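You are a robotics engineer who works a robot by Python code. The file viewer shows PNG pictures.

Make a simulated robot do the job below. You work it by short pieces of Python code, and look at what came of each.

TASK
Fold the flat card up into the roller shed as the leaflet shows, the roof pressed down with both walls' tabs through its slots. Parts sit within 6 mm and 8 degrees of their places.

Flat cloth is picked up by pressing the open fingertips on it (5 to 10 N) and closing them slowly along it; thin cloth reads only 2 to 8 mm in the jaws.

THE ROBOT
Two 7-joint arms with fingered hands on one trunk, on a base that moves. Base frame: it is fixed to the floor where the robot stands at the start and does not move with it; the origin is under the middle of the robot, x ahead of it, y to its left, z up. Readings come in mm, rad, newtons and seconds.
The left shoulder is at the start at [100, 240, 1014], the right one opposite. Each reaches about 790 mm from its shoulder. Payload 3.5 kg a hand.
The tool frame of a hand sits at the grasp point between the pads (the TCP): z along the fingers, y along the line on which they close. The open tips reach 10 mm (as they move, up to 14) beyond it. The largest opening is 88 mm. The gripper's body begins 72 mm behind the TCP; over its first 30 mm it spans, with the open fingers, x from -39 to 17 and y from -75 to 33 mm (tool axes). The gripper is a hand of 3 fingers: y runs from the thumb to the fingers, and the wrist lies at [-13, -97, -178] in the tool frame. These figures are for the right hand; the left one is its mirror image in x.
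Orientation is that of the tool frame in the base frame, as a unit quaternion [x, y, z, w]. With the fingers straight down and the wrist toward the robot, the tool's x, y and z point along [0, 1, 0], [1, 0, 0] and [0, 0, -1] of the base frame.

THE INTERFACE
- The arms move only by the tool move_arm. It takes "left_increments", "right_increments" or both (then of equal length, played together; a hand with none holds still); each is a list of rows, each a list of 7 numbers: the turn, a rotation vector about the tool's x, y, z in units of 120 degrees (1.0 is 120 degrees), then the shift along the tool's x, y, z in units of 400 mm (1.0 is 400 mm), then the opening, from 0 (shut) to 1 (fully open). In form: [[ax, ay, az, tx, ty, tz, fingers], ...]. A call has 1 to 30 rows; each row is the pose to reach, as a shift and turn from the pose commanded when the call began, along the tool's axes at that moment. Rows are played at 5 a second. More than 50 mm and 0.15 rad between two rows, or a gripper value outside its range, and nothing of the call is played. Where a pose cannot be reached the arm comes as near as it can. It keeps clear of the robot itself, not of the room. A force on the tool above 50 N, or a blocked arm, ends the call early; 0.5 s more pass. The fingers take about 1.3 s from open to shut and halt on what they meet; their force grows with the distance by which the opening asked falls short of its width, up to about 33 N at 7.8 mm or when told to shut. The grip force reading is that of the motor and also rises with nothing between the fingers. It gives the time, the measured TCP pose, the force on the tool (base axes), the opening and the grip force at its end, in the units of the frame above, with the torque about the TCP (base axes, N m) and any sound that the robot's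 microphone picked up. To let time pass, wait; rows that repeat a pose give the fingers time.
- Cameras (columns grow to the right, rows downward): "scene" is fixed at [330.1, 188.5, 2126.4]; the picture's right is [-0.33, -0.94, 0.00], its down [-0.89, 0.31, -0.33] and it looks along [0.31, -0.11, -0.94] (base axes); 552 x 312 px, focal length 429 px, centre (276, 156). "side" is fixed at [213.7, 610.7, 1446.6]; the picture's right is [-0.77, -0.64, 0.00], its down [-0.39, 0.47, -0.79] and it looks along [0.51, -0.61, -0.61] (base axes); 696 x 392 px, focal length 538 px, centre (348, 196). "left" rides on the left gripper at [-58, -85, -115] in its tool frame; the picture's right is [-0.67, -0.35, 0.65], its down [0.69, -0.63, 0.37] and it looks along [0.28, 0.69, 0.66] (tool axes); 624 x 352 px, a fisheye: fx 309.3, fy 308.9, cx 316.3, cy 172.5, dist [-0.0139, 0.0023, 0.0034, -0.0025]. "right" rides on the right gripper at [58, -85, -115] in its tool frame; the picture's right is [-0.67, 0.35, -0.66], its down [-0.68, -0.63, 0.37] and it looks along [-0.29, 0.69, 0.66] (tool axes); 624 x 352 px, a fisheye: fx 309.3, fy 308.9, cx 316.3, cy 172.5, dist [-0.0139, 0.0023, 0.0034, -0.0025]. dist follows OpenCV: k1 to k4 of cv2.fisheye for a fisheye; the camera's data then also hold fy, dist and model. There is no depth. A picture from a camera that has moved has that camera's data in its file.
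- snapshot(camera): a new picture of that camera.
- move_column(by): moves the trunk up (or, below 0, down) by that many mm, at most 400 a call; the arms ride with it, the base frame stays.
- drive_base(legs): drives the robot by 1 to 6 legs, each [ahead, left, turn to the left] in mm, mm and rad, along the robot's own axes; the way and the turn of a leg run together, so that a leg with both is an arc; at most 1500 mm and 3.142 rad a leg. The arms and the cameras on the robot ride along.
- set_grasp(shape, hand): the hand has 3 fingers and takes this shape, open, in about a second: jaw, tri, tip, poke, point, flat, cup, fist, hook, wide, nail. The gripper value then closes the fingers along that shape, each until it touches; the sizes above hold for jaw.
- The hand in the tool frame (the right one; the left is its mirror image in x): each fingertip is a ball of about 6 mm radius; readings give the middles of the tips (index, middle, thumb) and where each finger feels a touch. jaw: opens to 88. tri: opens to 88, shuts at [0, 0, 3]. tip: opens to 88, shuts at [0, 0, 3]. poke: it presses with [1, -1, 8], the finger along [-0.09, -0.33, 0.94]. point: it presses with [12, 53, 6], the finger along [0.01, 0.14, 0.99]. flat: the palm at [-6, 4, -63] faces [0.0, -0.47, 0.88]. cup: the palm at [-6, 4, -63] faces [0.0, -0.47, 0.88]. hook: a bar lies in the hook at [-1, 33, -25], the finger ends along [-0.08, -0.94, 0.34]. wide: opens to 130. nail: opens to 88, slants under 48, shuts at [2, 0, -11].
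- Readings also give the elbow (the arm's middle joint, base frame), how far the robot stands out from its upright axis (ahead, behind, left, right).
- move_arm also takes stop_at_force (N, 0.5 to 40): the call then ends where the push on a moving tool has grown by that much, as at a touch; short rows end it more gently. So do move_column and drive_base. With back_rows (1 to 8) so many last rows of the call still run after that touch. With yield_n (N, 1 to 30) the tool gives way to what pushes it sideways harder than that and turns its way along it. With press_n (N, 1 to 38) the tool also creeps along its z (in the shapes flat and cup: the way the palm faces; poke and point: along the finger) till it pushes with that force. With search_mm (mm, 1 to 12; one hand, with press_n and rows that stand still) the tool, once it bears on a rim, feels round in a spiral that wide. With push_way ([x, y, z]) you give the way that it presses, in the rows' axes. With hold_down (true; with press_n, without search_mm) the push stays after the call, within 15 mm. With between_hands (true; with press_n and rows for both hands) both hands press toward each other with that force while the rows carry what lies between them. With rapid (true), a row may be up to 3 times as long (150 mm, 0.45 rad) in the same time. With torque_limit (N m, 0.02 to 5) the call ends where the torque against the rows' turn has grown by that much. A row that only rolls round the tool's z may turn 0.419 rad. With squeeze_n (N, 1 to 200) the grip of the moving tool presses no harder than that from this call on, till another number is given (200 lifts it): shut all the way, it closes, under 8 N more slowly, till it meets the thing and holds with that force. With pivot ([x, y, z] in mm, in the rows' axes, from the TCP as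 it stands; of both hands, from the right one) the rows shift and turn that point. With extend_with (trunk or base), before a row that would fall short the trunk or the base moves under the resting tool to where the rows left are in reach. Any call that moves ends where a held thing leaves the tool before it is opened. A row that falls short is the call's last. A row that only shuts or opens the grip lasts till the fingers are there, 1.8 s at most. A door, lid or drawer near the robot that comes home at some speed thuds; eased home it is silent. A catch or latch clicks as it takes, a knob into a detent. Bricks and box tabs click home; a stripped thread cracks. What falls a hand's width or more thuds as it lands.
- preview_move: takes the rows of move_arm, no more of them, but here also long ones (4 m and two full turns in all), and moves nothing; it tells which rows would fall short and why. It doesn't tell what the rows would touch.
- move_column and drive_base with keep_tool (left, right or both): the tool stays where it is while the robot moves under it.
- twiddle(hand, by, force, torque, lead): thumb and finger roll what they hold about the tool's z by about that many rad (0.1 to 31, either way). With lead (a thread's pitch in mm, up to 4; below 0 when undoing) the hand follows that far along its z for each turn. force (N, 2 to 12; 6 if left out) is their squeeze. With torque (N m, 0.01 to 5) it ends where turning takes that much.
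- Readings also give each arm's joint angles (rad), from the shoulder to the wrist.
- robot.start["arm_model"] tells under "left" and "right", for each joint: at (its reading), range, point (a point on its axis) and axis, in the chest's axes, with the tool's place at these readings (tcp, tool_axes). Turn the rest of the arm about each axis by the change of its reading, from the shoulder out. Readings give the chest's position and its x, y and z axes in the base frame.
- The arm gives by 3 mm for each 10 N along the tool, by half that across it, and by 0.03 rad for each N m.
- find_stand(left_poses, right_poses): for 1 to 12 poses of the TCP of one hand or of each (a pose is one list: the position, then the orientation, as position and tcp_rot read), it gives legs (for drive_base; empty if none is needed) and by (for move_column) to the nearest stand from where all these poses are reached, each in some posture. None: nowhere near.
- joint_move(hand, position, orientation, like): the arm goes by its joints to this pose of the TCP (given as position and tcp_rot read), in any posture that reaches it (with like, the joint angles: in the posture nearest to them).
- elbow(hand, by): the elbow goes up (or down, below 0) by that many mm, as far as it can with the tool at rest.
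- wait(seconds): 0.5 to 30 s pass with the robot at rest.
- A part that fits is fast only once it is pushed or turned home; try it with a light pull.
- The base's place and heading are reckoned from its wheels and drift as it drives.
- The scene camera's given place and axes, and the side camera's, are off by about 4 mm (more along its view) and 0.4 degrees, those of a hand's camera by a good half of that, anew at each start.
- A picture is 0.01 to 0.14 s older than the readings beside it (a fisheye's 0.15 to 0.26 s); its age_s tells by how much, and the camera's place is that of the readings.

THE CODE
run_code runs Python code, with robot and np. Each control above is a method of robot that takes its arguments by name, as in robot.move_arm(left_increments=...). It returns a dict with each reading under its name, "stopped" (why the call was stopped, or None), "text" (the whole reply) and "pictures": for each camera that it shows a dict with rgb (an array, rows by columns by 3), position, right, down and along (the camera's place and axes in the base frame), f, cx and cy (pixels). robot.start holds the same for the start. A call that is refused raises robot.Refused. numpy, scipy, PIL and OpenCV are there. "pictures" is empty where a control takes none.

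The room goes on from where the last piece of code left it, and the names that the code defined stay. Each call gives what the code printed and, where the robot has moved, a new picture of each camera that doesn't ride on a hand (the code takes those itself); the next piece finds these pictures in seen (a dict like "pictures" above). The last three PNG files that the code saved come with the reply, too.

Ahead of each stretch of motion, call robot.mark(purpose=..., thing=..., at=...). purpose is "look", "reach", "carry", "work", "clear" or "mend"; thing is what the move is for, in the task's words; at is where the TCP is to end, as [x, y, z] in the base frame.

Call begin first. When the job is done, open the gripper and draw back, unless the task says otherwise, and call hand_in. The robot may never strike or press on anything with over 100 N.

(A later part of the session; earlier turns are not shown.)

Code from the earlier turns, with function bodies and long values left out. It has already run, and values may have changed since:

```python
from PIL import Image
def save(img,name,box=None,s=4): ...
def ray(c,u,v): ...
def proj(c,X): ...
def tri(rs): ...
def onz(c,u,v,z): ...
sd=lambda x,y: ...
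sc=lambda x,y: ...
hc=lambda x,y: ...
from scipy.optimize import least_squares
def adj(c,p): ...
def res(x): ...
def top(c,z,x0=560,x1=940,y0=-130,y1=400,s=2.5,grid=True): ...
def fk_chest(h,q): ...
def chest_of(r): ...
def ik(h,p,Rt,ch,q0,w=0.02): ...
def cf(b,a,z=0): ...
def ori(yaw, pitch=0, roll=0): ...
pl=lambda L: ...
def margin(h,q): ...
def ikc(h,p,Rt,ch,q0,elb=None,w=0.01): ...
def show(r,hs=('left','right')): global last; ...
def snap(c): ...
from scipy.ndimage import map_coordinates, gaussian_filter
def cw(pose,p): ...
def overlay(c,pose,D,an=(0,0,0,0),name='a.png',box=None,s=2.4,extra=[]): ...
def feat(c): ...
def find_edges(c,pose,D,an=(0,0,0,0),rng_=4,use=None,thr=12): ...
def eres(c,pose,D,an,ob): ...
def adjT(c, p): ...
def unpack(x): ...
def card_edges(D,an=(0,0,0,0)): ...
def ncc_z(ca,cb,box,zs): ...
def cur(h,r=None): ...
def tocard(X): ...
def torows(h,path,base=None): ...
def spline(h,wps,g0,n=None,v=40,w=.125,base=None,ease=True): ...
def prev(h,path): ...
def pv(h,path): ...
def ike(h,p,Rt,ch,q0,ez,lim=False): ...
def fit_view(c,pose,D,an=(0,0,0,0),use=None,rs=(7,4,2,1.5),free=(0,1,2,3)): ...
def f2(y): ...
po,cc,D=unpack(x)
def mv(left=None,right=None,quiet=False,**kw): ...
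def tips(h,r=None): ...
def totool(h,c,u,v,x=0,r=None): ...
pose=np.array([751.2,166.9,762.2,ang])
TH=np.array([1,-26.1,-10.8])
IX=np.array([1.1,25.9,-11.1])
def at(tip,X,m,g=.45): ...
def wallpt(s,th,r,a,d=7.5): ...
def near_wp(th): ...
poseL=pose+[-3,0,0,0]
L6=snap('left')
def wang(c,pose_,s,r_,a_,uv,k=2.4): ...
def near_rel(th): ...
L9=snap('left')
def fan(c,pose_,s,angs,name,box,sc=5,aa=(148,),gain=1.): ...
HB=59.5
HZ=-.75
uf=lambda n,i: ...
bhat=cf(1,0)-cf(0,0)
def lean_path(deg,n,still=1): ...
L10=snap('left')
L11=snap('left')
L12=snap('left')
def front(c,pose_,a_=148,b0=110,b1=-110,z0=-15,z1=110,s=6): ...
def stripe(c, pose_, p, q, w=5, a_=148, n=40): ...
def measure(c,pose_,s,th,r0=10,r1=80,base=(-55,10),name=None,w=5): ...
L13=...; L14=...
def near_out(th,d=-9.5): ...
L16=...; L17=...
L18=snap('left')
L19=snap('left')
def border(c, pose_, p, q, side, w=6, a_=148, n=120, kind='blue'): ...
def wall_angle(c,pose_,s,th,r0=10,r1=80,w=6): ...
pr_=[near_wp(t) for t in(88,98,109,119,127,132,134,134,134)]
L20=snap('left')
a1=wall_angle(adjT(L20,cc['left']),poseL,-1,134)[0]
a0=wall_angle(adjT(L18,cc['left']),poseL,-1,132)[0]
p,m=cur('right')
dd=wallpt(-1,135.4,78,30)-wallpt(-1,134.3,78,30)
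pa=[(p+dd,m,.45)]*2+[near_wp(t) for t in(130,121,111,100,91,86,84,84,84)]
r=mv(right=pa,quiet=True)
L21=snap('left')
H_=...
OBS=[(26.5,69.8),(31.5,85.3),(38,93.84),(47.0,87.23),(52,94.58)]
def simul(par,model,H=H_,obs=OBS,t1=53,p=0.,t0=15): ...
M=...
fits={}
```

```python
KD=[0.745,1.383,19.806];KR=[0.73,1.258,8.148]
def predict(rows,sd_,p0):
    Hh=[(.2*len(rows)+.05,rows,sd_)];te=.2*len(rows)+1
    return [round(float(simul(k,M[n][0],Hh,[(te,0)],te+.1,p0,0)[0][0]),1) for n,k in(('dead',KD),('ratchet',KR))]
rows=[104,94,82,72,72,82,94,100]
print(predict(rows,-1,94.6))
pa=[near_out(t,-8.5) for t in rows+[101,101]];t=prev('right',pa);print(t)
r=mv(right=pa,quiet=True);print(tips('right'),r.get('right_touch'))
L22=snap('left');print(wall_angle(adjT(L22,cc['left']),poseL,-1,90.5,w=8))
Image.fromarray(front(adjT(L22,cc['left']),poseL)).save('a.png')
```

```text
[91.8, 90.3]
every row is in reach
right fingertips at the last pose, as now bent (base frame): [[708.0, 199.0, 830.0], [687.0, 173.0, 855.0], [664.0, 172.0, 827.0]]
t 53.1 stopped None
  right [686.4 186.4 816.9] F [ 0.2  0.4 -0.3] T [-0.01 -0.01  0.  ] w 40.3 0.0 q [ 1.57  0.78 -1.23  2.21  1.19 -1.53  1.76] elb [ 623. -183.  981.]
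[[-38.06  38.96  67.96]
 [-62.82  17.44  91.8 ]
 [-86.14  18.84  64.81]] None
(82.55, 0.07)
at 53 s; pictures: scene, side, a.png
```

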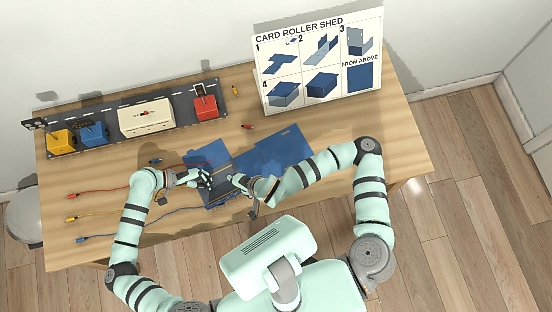

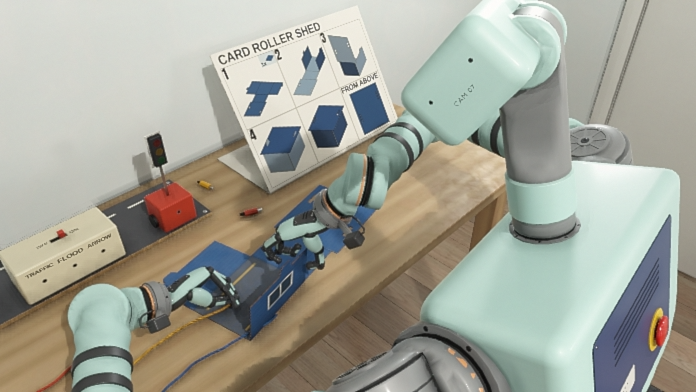

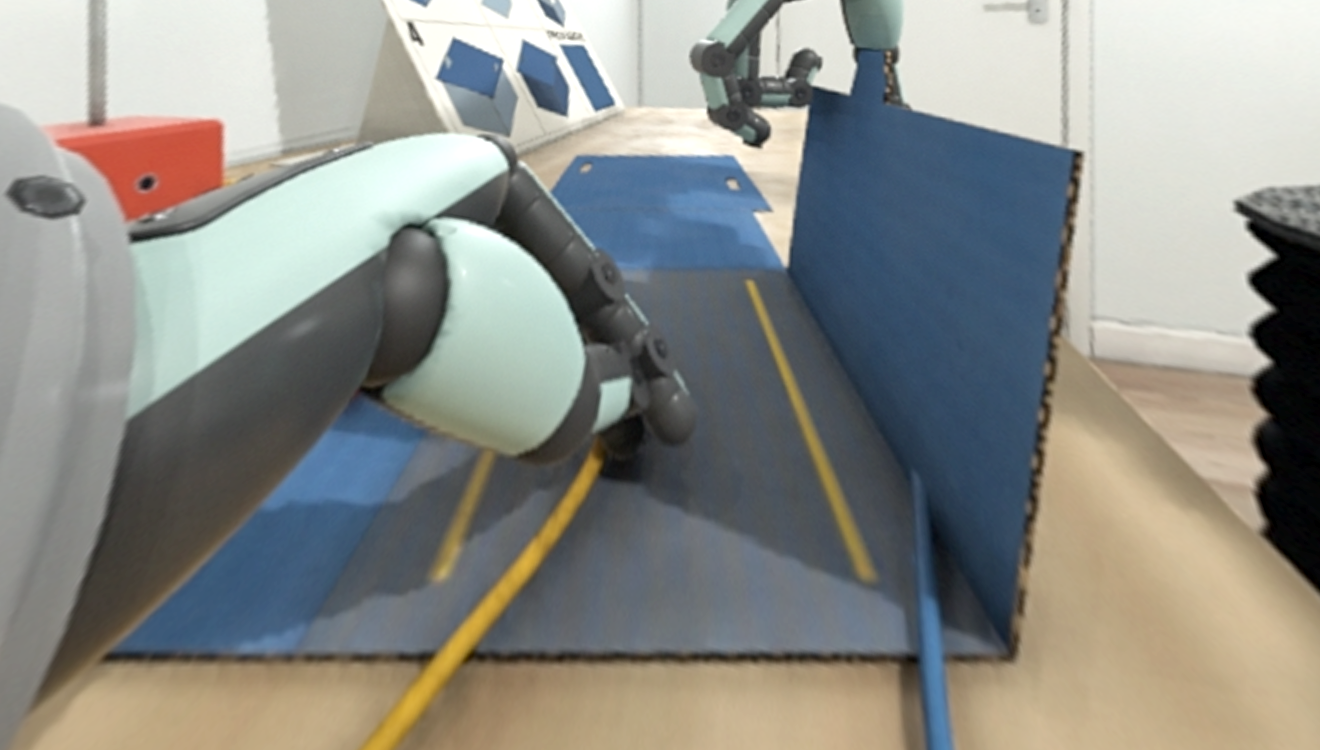

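```python
def seqN(pk,hold):return [80,90,101,112,122,pk-3,pk-.3]+[pk]*hold+[pk-4,pk-13,109,99,90,85]
best=None
for hold in(3,4):
    for pk in np.arange(128,137,.5):
        pr=predict([a+.2 for a in seqN(pk,hold)],1,82.55)
        if abs(np.mean(pr)-91)<.4:print(hold,pk,pr)
pks=np.arange(126,138,.1);pk=pks[np.argmin([abs(np.mean(predict([a+.2 for a in seqN(k,4)],1,82.55))-90.9) for k in pks])];print(pk)
pa=[near_wp(t) for t in seqN(pk,4)+[84,84]]
r=mv(right=pa,quiet=True);print(tips('right'),r.get('right_touch'))
L23=snap('left');print(wall_angle(adjT(L23,cc['left']),poseL,-1,90.5,w=8))
Image.fromarray(front(adjT(L23,cc['left']),poseL)).save('a.png')
```

```text
3 132.0 [90.7, 90.8]
3 132.5 [91.1, 91.0]
3 133.0 [91.3, 91.3]
4 130.5 [90.8, 90.9]
4 131.0 [91.1, 91.1]
4 131.5 [91.3, 91.3]
130.59999999999974
t 57.0 stopped None
  right [693.4 205.6 830.1] F [0.4 0.6 0.7] T [ 0.   -0.01  0.01] w 40.6 0.0 q [ 1.57  0.75 -1.22  2.19  1.12 -1.49  1.74] elb [ 624. -174.  980.]
[[-29.42  57.14  82.92]
 [-54.81  33.93 104.39]
 [-76.2   34.93  76.17]] None
(96.92, 0.06)
at 57 s; pictures: scene, side, a.png
```

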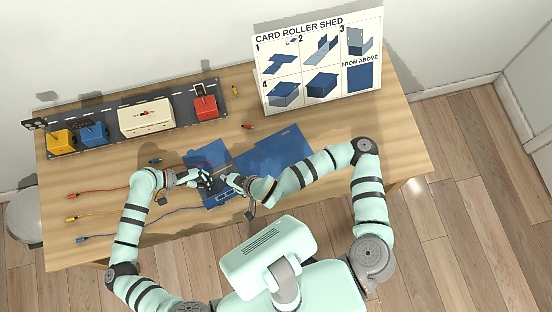

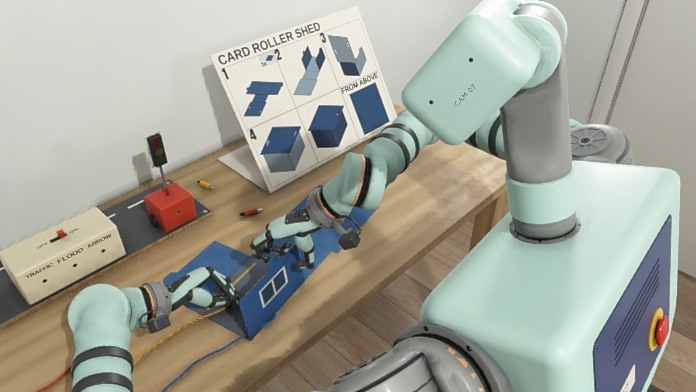

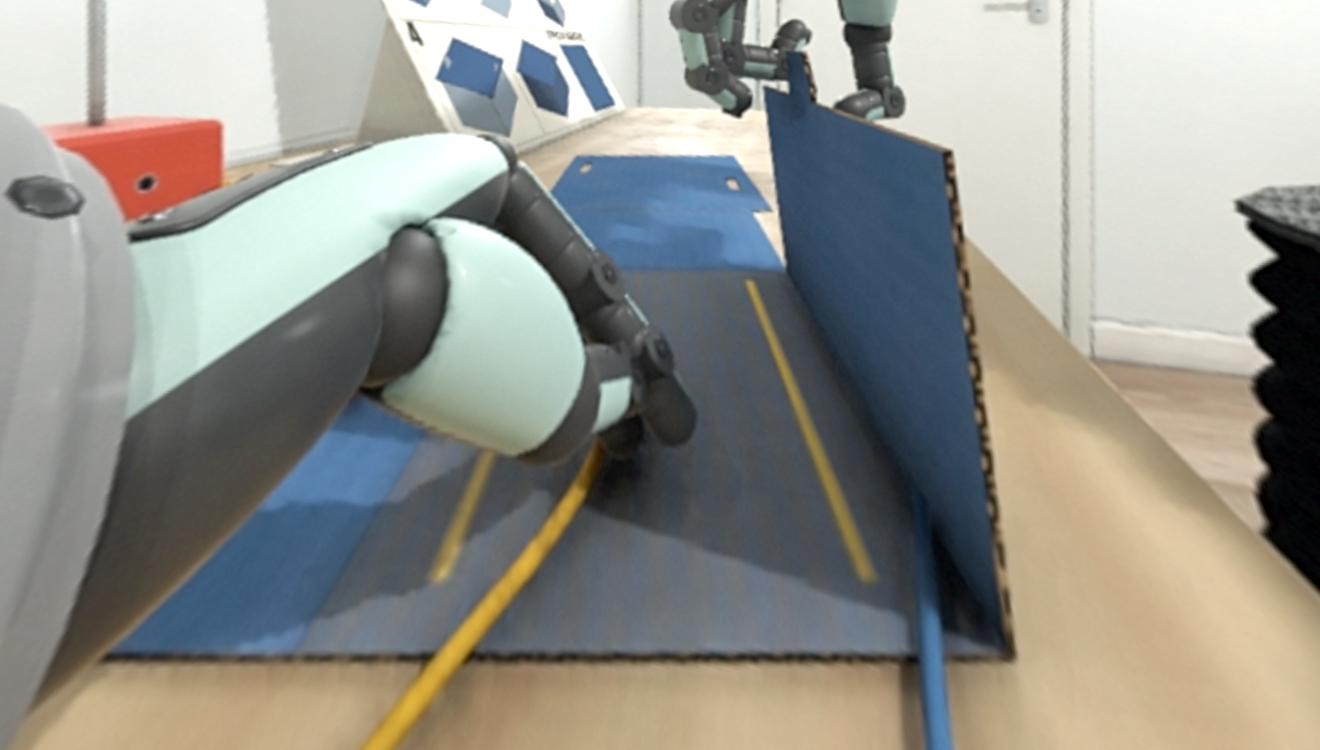

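```python
p,m=cur('right');ix=np.array(last['right_fingertips'][0])
pa=spline('right',[at(ix,cf(-40,48,83),m),at(ix,cf(-46.5,47,83),m)],.45,n=5);pa+= [pa[-1]]*2
r=mv(right=pa,quiet=True);print(tips('right'),r.get('right_touch'))
L24=snap('left');print(wall_angle(adjT(L24,cc['left']),poseL,-1,94,w=8))
```

```text
t 58.5 stopped None
  right [680.1 192.9 830.9] F [ 0.8 -0.2 -0.3] T [0.03 0.02 0.02] w 40.6 0.1 q [ 1.56  0.79 -1.22  2.27  1.13 -1.52  1.77] elb [ 621. -184.  982.]
[[-44.52  46.65  83.72]
 [-69.92  23.44 105.19]
 [-91.31  24.44  76.97]] None
(95.13, 0.04)
at 59 s; pictures: scene, side
```

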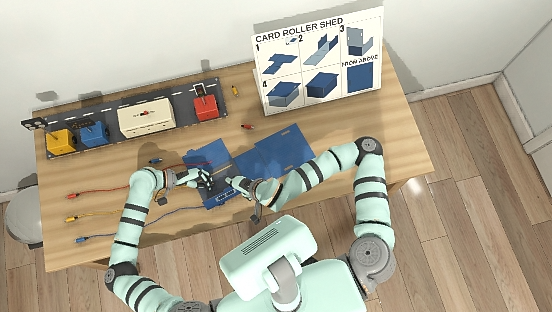

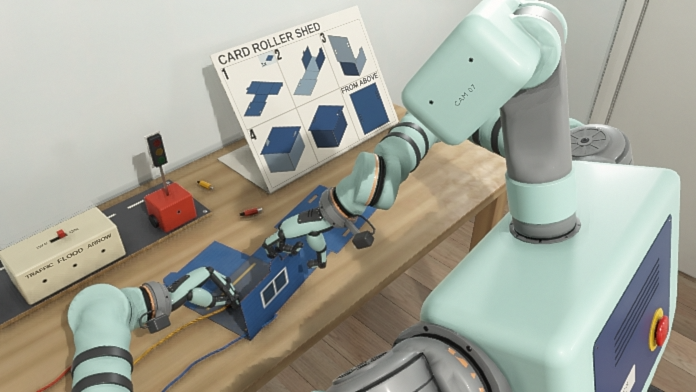

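```python
p,m=cur('right')
pa=[(p-bhat*d,m,.45) for d in(2.2,4.4,5.6,5.6,5.6)]
r=mv(right=pa,quiet=True);print(tips('right')[0])
L25=snap('left');print(wall_angle(adjT(L25,cc['left']),poseL,-1,91,w=8))
p,m=cur('right')
pa=[(p+bhat*d+[0,0,z],m,.45) for d,z in((3,0),(8,2),(13,6),(15,9),(15,9))]
r=mv(right=pa,quiet=True);print(tips('right')[0])
L26=snap('left');print(wall_angle(adjT(L26,cc['left']),poseL,-1,91,w=8))
Image.fromarray(front(adjT(L26,cc['left']),poseL)).save('a.png')
```

```text
t 59.6 stopped None
  right [673.  191.4 830.4] F [-0.2 -0.1 -0.9] T [0.   0.01 0.05] w 40.6 0.0 q [ 1.56  0.79 -1.22  2.29  1.13 -1.54  1.79] elb [ 620. -185.  982.]
[-51.77  46.27  83.22]
(91.75, 0.06)
t 60.7 stopped None
  right [688.3 194.8 839. ] F [ 0.1 -0.3 -0.4] T [-0.02  0.03  0.02] w 40.6 0.0 q [ 1.58  0.79 -1.2   2.24  1.16 -1.5   1.74] elb [ 623. -183.  988.]
[-36.11  47.25  91.8 ]
(91.76, 0.06)
at 61 s; pictures: scene, side, a.png
```

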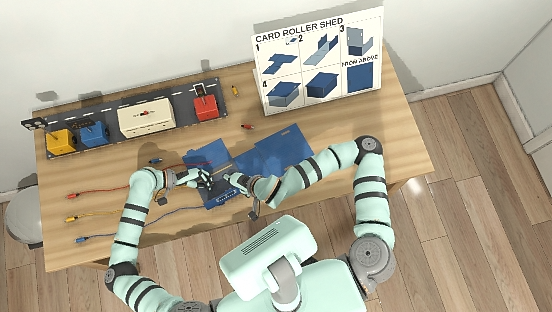

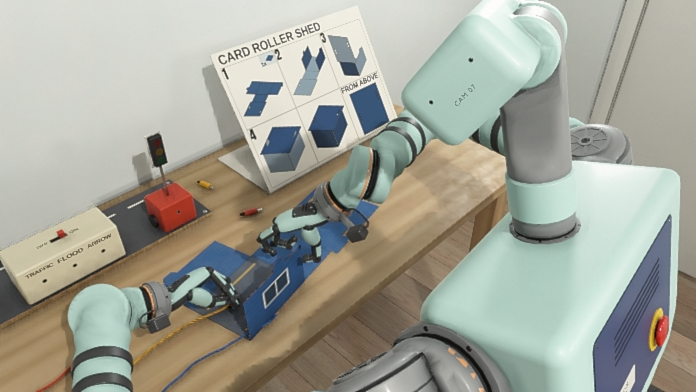

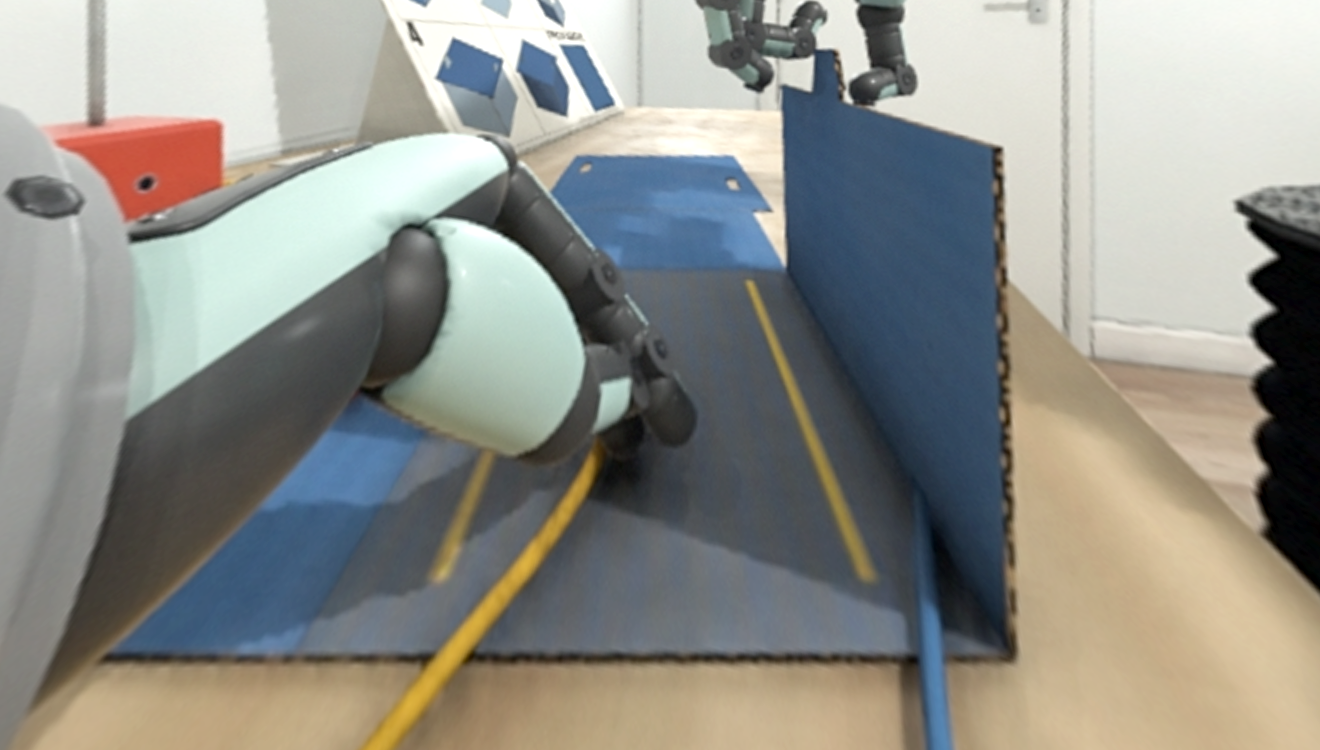

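```python
oF=ori(8,-7,0);oL2=ori(-90,30)
p,m=cur('right')
pr_=spline('right',[(p+[3,-3,28],m,.45),at(IX,cf(60,42,112),ori(18,0,2)),at(IX,cf(140,52,55),oF),at(IX,cf(157,54,17),oF)],.45,n=11)
p,m=cur('left')
pl_=spline('left',[(p+[0,0,7],m,0),(cf(-33,120,15),oL2,0)],0,n=11)
t=robot.preview_move(left_increments=torows('left',pl_),right_increments=torows('right',pr_))['text'];print(t)
print(np.array([tocard(a[0]) for a in pl_]).round(),np.array([tocard(a[0]+a[1]@TH) for a in pr_]).round())
if t.startswith('every'):
    robot.mark(purpose='reach',thing='far wall of the card',at=list(map(float,pr_[-1][0])))
    r=mv(pl_,pr_);print(tips('left'),tips('right'))
    p,m=cur('left');robot.mark(purpose='work',thing='base of the card',at=list(map(float,p+[0,0,-6])))
    r=mv(left=[(p,m,0)]*6,press_n=16,hold_down=True,push_way=list(map(float,m.T@[0,0,-1.])));print(tips('left'))
    R27=snap('right');L27=snap('left')
    overlay(adjT(R27,cc['right']),pose,D,(92,0,0,0),name='a.png');overlay(adjT(L27,cc['left']),poseL,D,(92,0,0,0),name='b.png')
```

```text
every row is in reach
left fingertips at the last pose, as now bent (base frame): [[695.0, 283.0, 770.0], [710.0, 279.0, 772.0], [702.0, 274.0, 778.0]]
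right fingertips at the last pose, as now bent (base frame): [[898.0, 245.0, 780.0], [876.0, 229.0, 811.0], [849.0, 229.0, 787.0]]
[[  0. 111.  20.]
 [ -1. 111.  20.]
 [ -2. 112.  20.]
 [ -4. 112.  20.]
 [ -7. 113.  20.]
 [-10. 114.  19.]
 [-15. 115.  19.]
 [-20. 116.  18.]
 [-26. 118.  17.]
 [-31. 119.  16.]
 [-33. 120.  15.]] [[-82.  24.  99.]
 [-77.  23. 112.]
 [-53.  23. 113.]
 [-19.  24. 112.]
 [ 11.  26. 112.]
 [ 35.  30. 105.]
 [ 59.  37.  90.]
 [ 80.  42.  71.]
 [ 95.  45.  51.]
 [103.  46.  33.]
 [106.  47.  23.]]
t 63.9 stopped None
  left [699.9 279.9 772.7] F [-0.1  0.1  0.1] T [0.01 0.02 0.01] w 0.1 33.1 q [ 0.59  0.91 -0.33  1.96  2.1  -1.1  -0.61] elb [452. 617. 835.]
  right [874.1 232.  773.3] F [-0.3 -0.7  0.4] T [-0.02  0.04  0.  ] w 40.6 0.1 q [ 1.71  0.33 -1.24  1.08  1.4  -1.37  1.27] elb [644. -42. 985.]
[[-37.49 123.67   8.4 ]
 [-22.38 117.69   9.35]
 [-32.35 113.72  16.75]] [[158.09  50.28  19.06]
 [133.98  38.28  49.38]
 [107.08  41.96  26.62]]
t 65.6 stopped None
  left [700.9 282.3 768.9] F [-0.4  4.7 14.4] T [ 0.01  0.07 -0.04] w 0.1 11.8 q [ 0.59  0.9  -0.33  1.95  2.11 -1.11 -0.62] elb [450. 614. 835.]
  right [873.7 231.9 773.4] F [-0.1  0.  -0.7] T [-0.03  0.   -0.01] w 40.6 0.0 q [ 1.71  0.33 -1.24  1.08  1.4  -1.37  1.27] elb [644. -42. 985.]
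[[-36.64 123.72   4.47]
 [-22.12 118.22   5.59]
 [-31.09 117.32  10.54]]
at 67 s; pictures: scene, side, a.png, b.png
```

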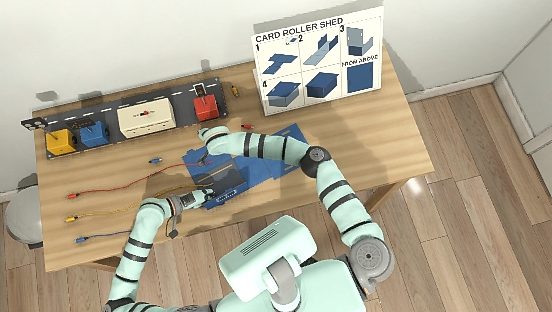

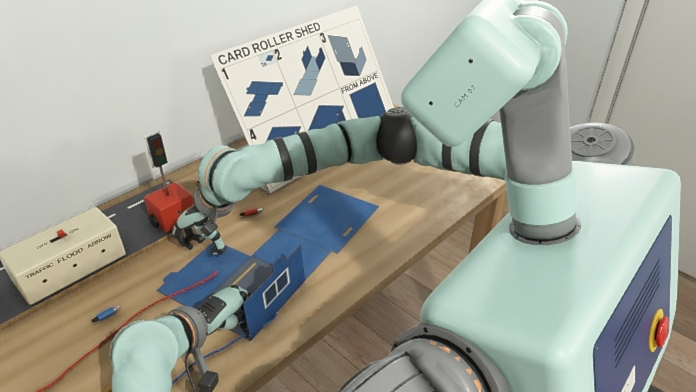

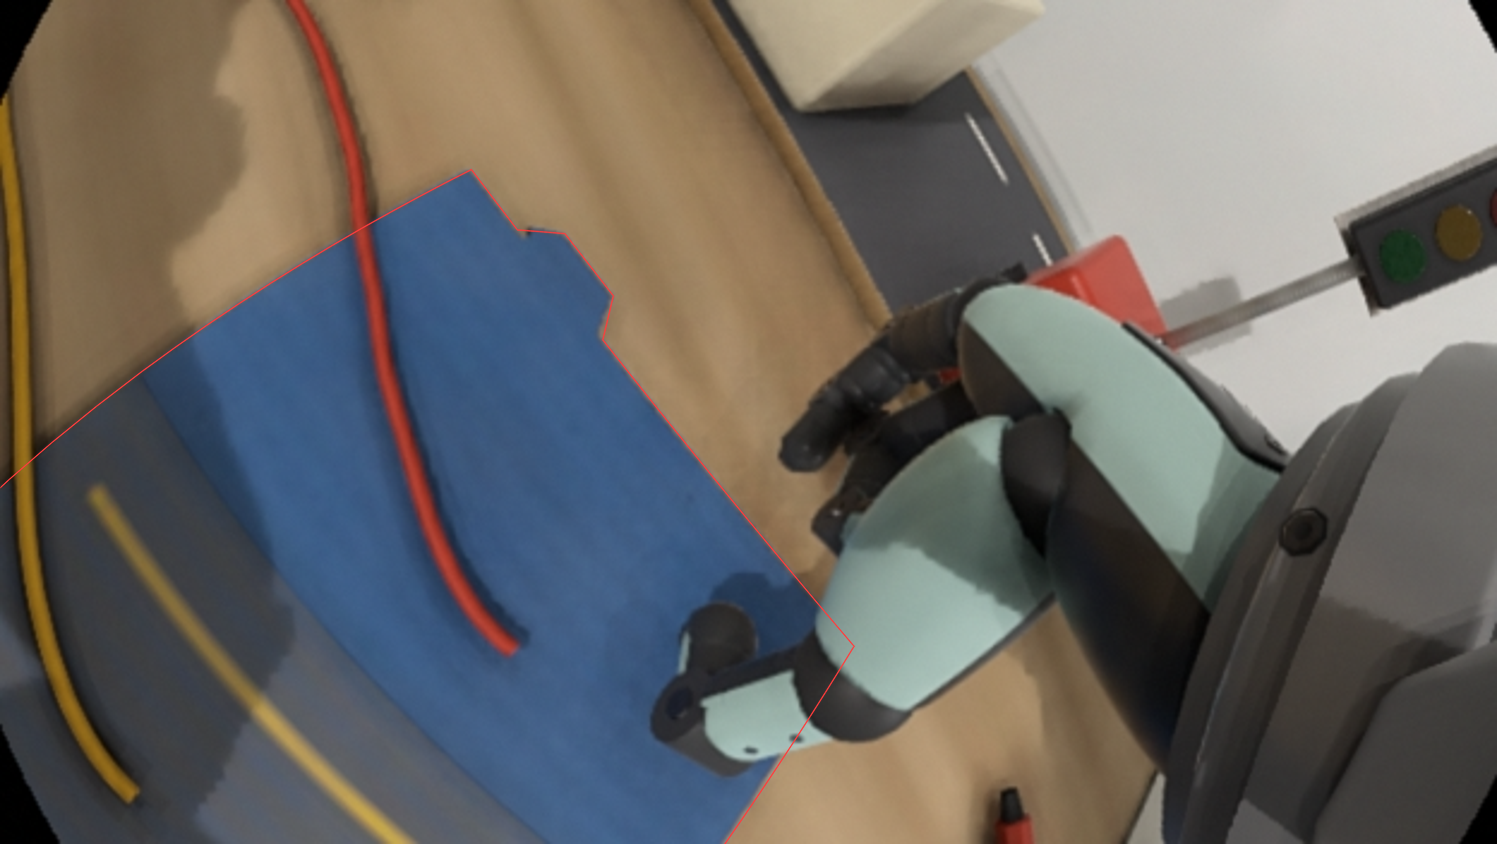

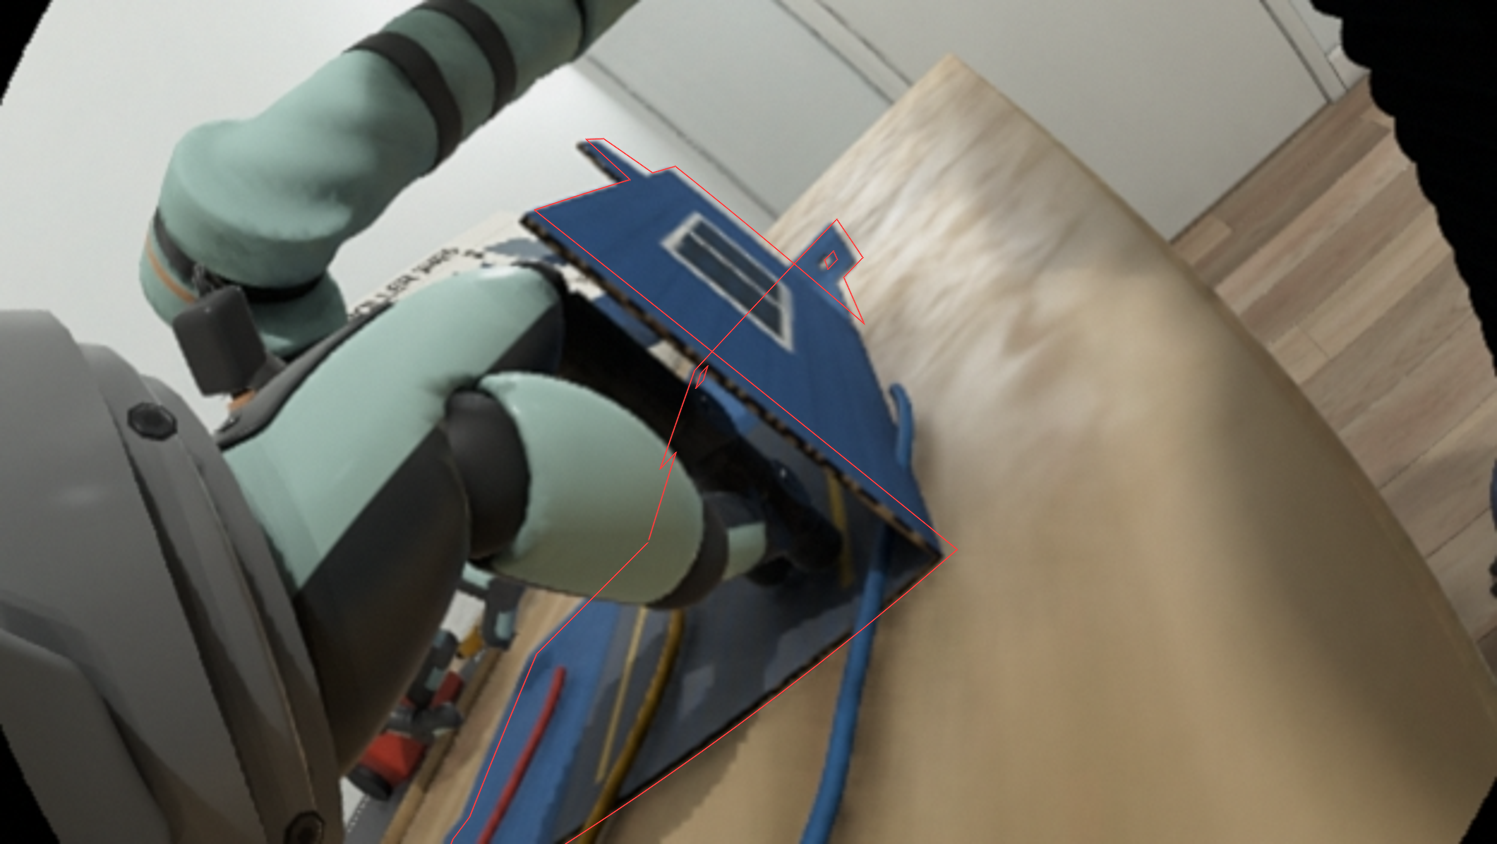

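```python
print(fit_view(adjT(R27,cc['right']),pose,D,(92,0,0,0),use=lambda n,i:n in('far','base'),rs=(3,2,1.5)))
p,m=cur('right');ix=np.array(last['right_fingertips'][0])
pa=[(p-bhat*min(2.5,i*.8)-[0,0,z],m,.45) for i,z in enumerate((4,8,10.5,12.5,14.5,16.5,18.5),1)]
robot.mark(purpose='work',thing='far wall of the card',at=list(map(float,p-bhat*2.5-[0,0,14])))
r=mv(right=pa,stop_at_force=2.5);print(tips('right'),r.get('right_touch'),r['right_fingertips'])
R28=snap('right')
g=(np.clip(R28['rgb']/255.*1.6,0,1)**.7*255).astype(np.uint8);save(g,'a.png',(270,130,390,240),10)
save(seen['side']['rgb'],'b.png',(150,200,250,300),10)
```

```text
(array([751.48, 167.04, 761.6 ,   0.16]), 45, np.float64(0.2425636456717953))
t 69.5 stopped stopped in row 7 (right hand): the force on the tool changed by as much as was asked; the commanded pose now lies on the row's line, as far along as the tool got
  left [700.9 280.1 769.4] F [-0.2  2.8 16.3] T [-0.02 -0.11  0.03] w 0.1 5.0 q [ 0.58  0.9  -0.33  1.95  2.1  -1.1  -0.63] elb [451. 612. 829.]
  right [869.6 235.3 759.2] F [ 0.  -0.6  2.3] T [ 0.01 -0.04 -0.02] w 39.9 0.1 q [ 1.69  0.32 -1.25  1.08  1.37 -1.35  1.27] elb [641. -42. 974.]
[[153.4   54.45   4.99]
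 [129.97  42.18  35.28]
 [103.12  45.97  12.48]] [[4.7, 22.9, -3.8], None, None] [[1.5, 25.2, -11.0], [-7.2, -3.1, -38.2], [0.3, -26.3, -12.5]]
at 70 s; pictures: scene, side, a.png, b.png
```

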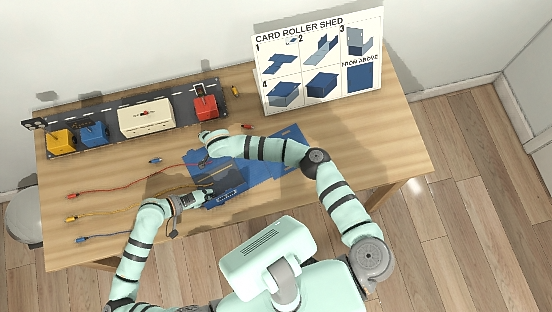

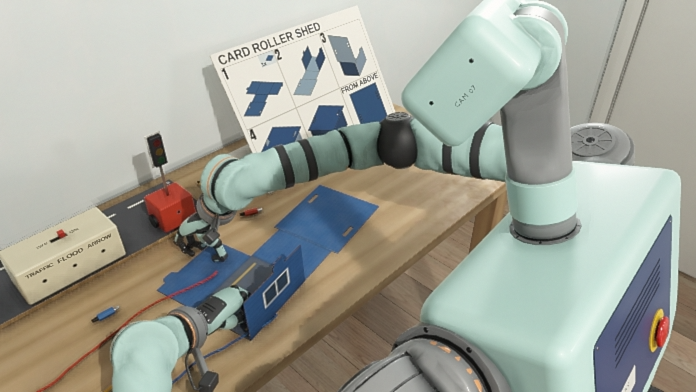

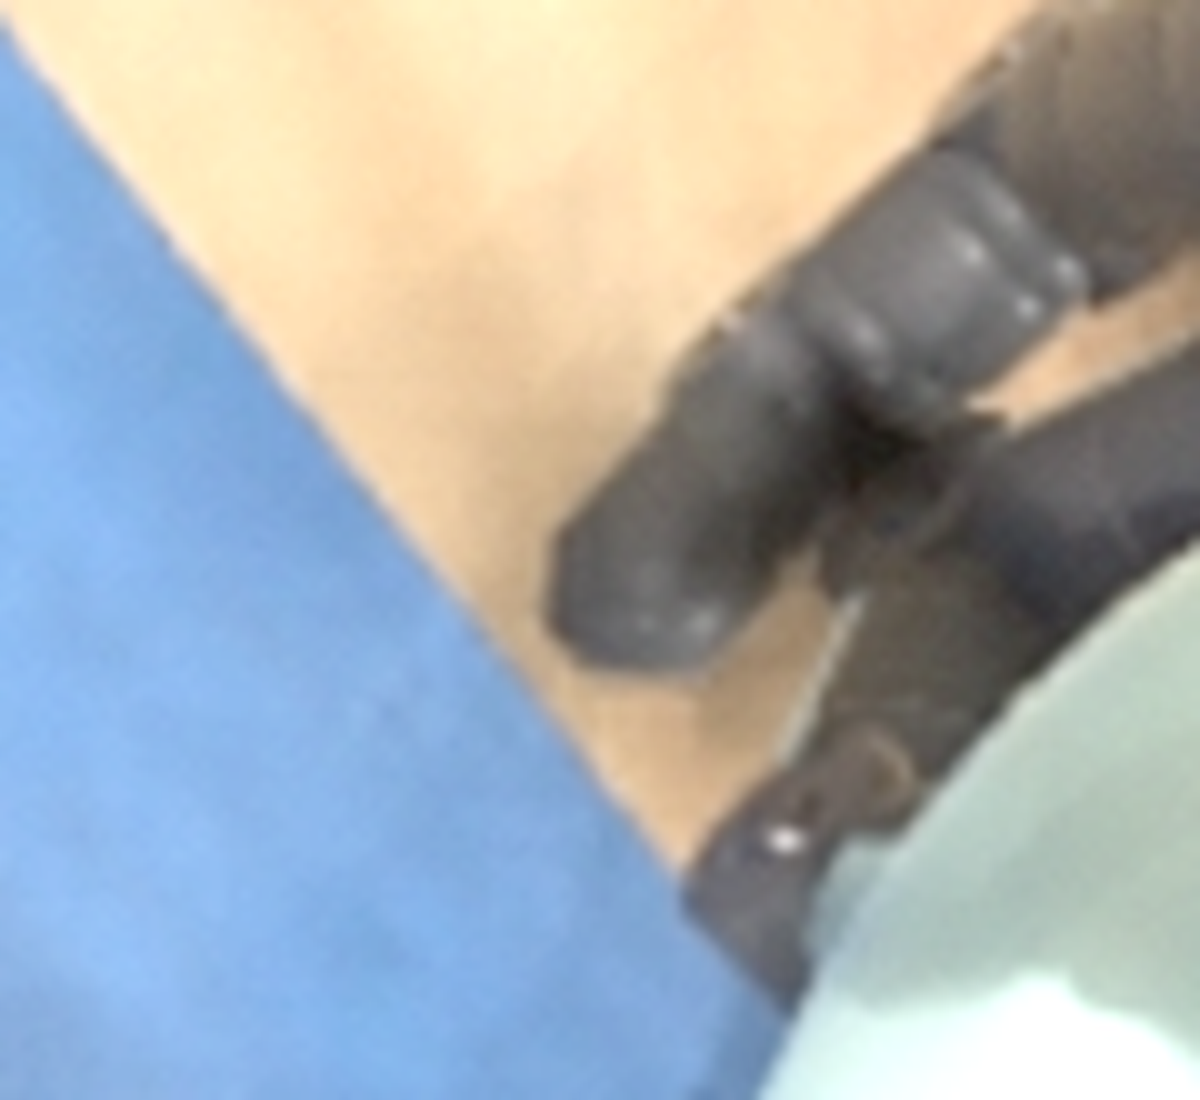

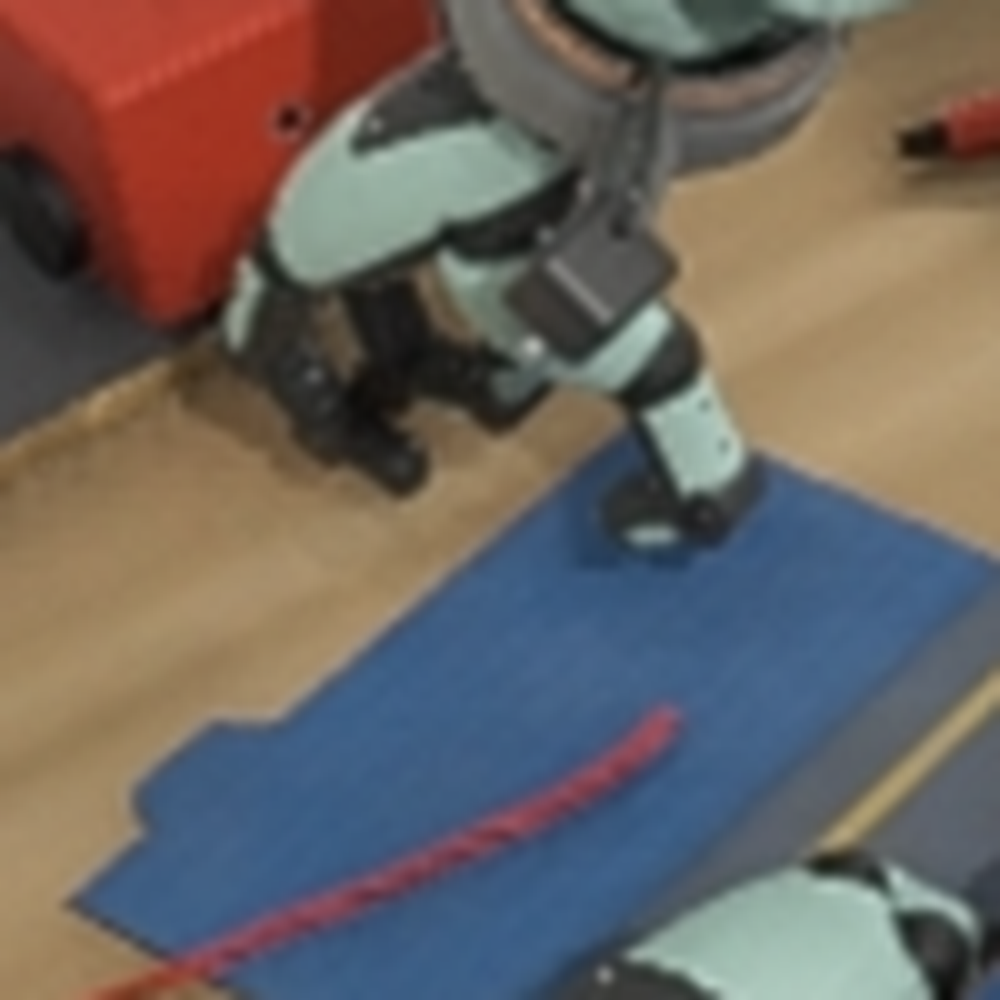

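```python
p,m=cur('right')
pa=[(p-bhat*d,m,.45) for d in(1.5,3,4,5,6,7,7,7)]
r=mv(right=pa,stop_at_force=7);print(tips('right'),r.get('right_touch'),r['right_fingertips'],r.get('right_mean force'),r.get('left_mean force'))
R29=snap('right')
overlay(adjT(R29,cc['right']),pose,D,(92,0,0,0),name='a.png',box=(170,50,400,290),s=5)
```

```text
t 74.0 stopped None
  left [700.9 280.  769.4] F [-0.6  3.3 15.6] T [-0.03 -0.1   0.  ] w 0.1 5.3 q [ 0.58  0.9  -0.33  1.95  2.1  -1.1  -0.63] elb [451. 612. 829.]
  right [862.7 234.3 759.8] F [ 2.4 -0.9  3.4] T [ 0.02 -0.08 -0.02] w 40.9 0.0 q [ 1.68  0.34 -1.26  1.12  1.37 -1.36  1.31] elb [643. -43. 976.]
[[148.38  53.42   5.27]
 [123.    42.37  35.9 ]
 [ 96.01  46.38  13.1 ]] [[1.3, 24.9, -5.9], None, None] [[0.1, 27.0, -10.9], [-7.2, -3.1, -38.2], [0.6, -26.4, -12.5]] [1.66, 0.11, 1.75] [-0.84, 2.79, 15.96]
at 75 s; pictures: scene, side, a.png
```

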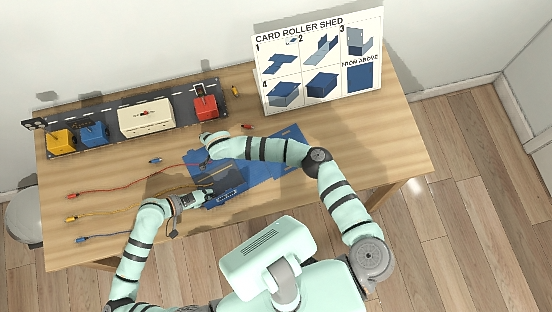

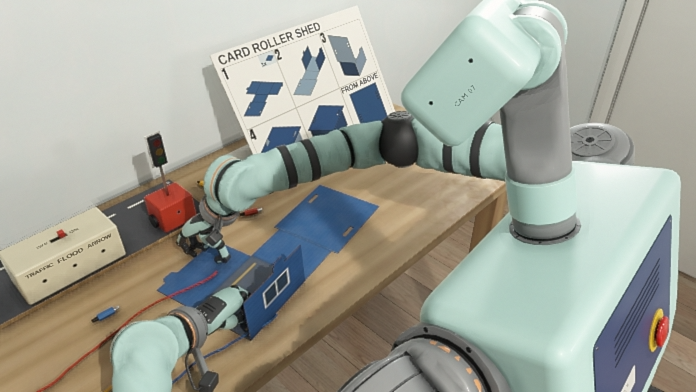

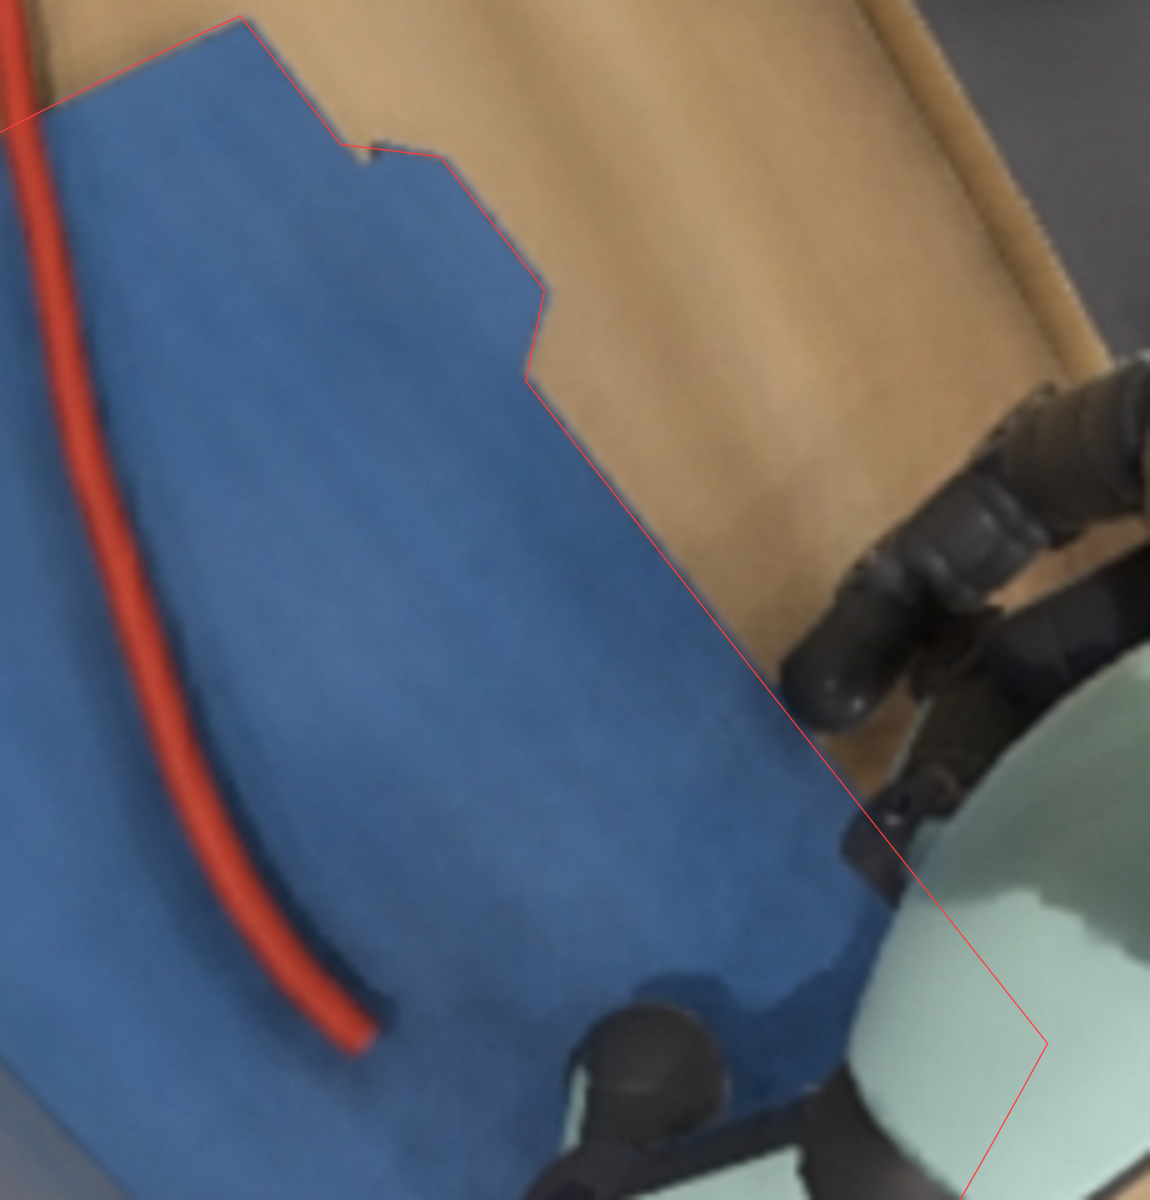

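```python
p,m=cur('right')
def arc(th,r_=86):t=np.radians(th);return bhat*r_*(np.cos(t)-1)+np.array([0,0,r_*np.sin(t)])
pa=[(p-bhat*1.2+arc(t),m,.45) for t in(0,0,.7,2,4,6.5,9,11,12,12)]
r=mv(right=pa,press_n=4,push_way=list(map(float,m.T@-bhat)));print(tips('right'),r.get('right_touch'),r['right_fingertips'],r.get('right_mean force'))
R30=snap('right')
overlay(adjT(R30,cc['right']),pose,D,(92,12,0,0),name='a.png')
save(seen['side']['rgb'],'b.png',(150,200,250,300),10)
```

```text
t 79.2 stopped None
  left [700.7 279.9 769.4] F [-2.4  2.7 15.8] T [-0.05 -0.1   0.  ] w 0.1 4.9 q [ 0.58  0.9  -0.33  1.95  2.1  -1.1  -0.63] elb [447. 613. 832.]
  right [862.2 233.3 777.4] F [4.4 0.4 1.1] T [ 0.05  0.   -0.01] w 40.0 0.0 q [ 1.71  0.35 -1.24  1.15  1.4  -1.41  1.33] elb [644. -46. 984.]
[[145.6   53.15  22.66]
 [122.39  41.52  53.5 ]
 [ 95.6   45.49  30.01]] [[3.0, 22.7, -4.2], None, None] [[1.1, 25.0, -10.5], [-7.2, -3.1, -38.2], [0.5, -26.1, -11.8]] None
at 80 s; pictures: scene, side, a.png, b.png
```

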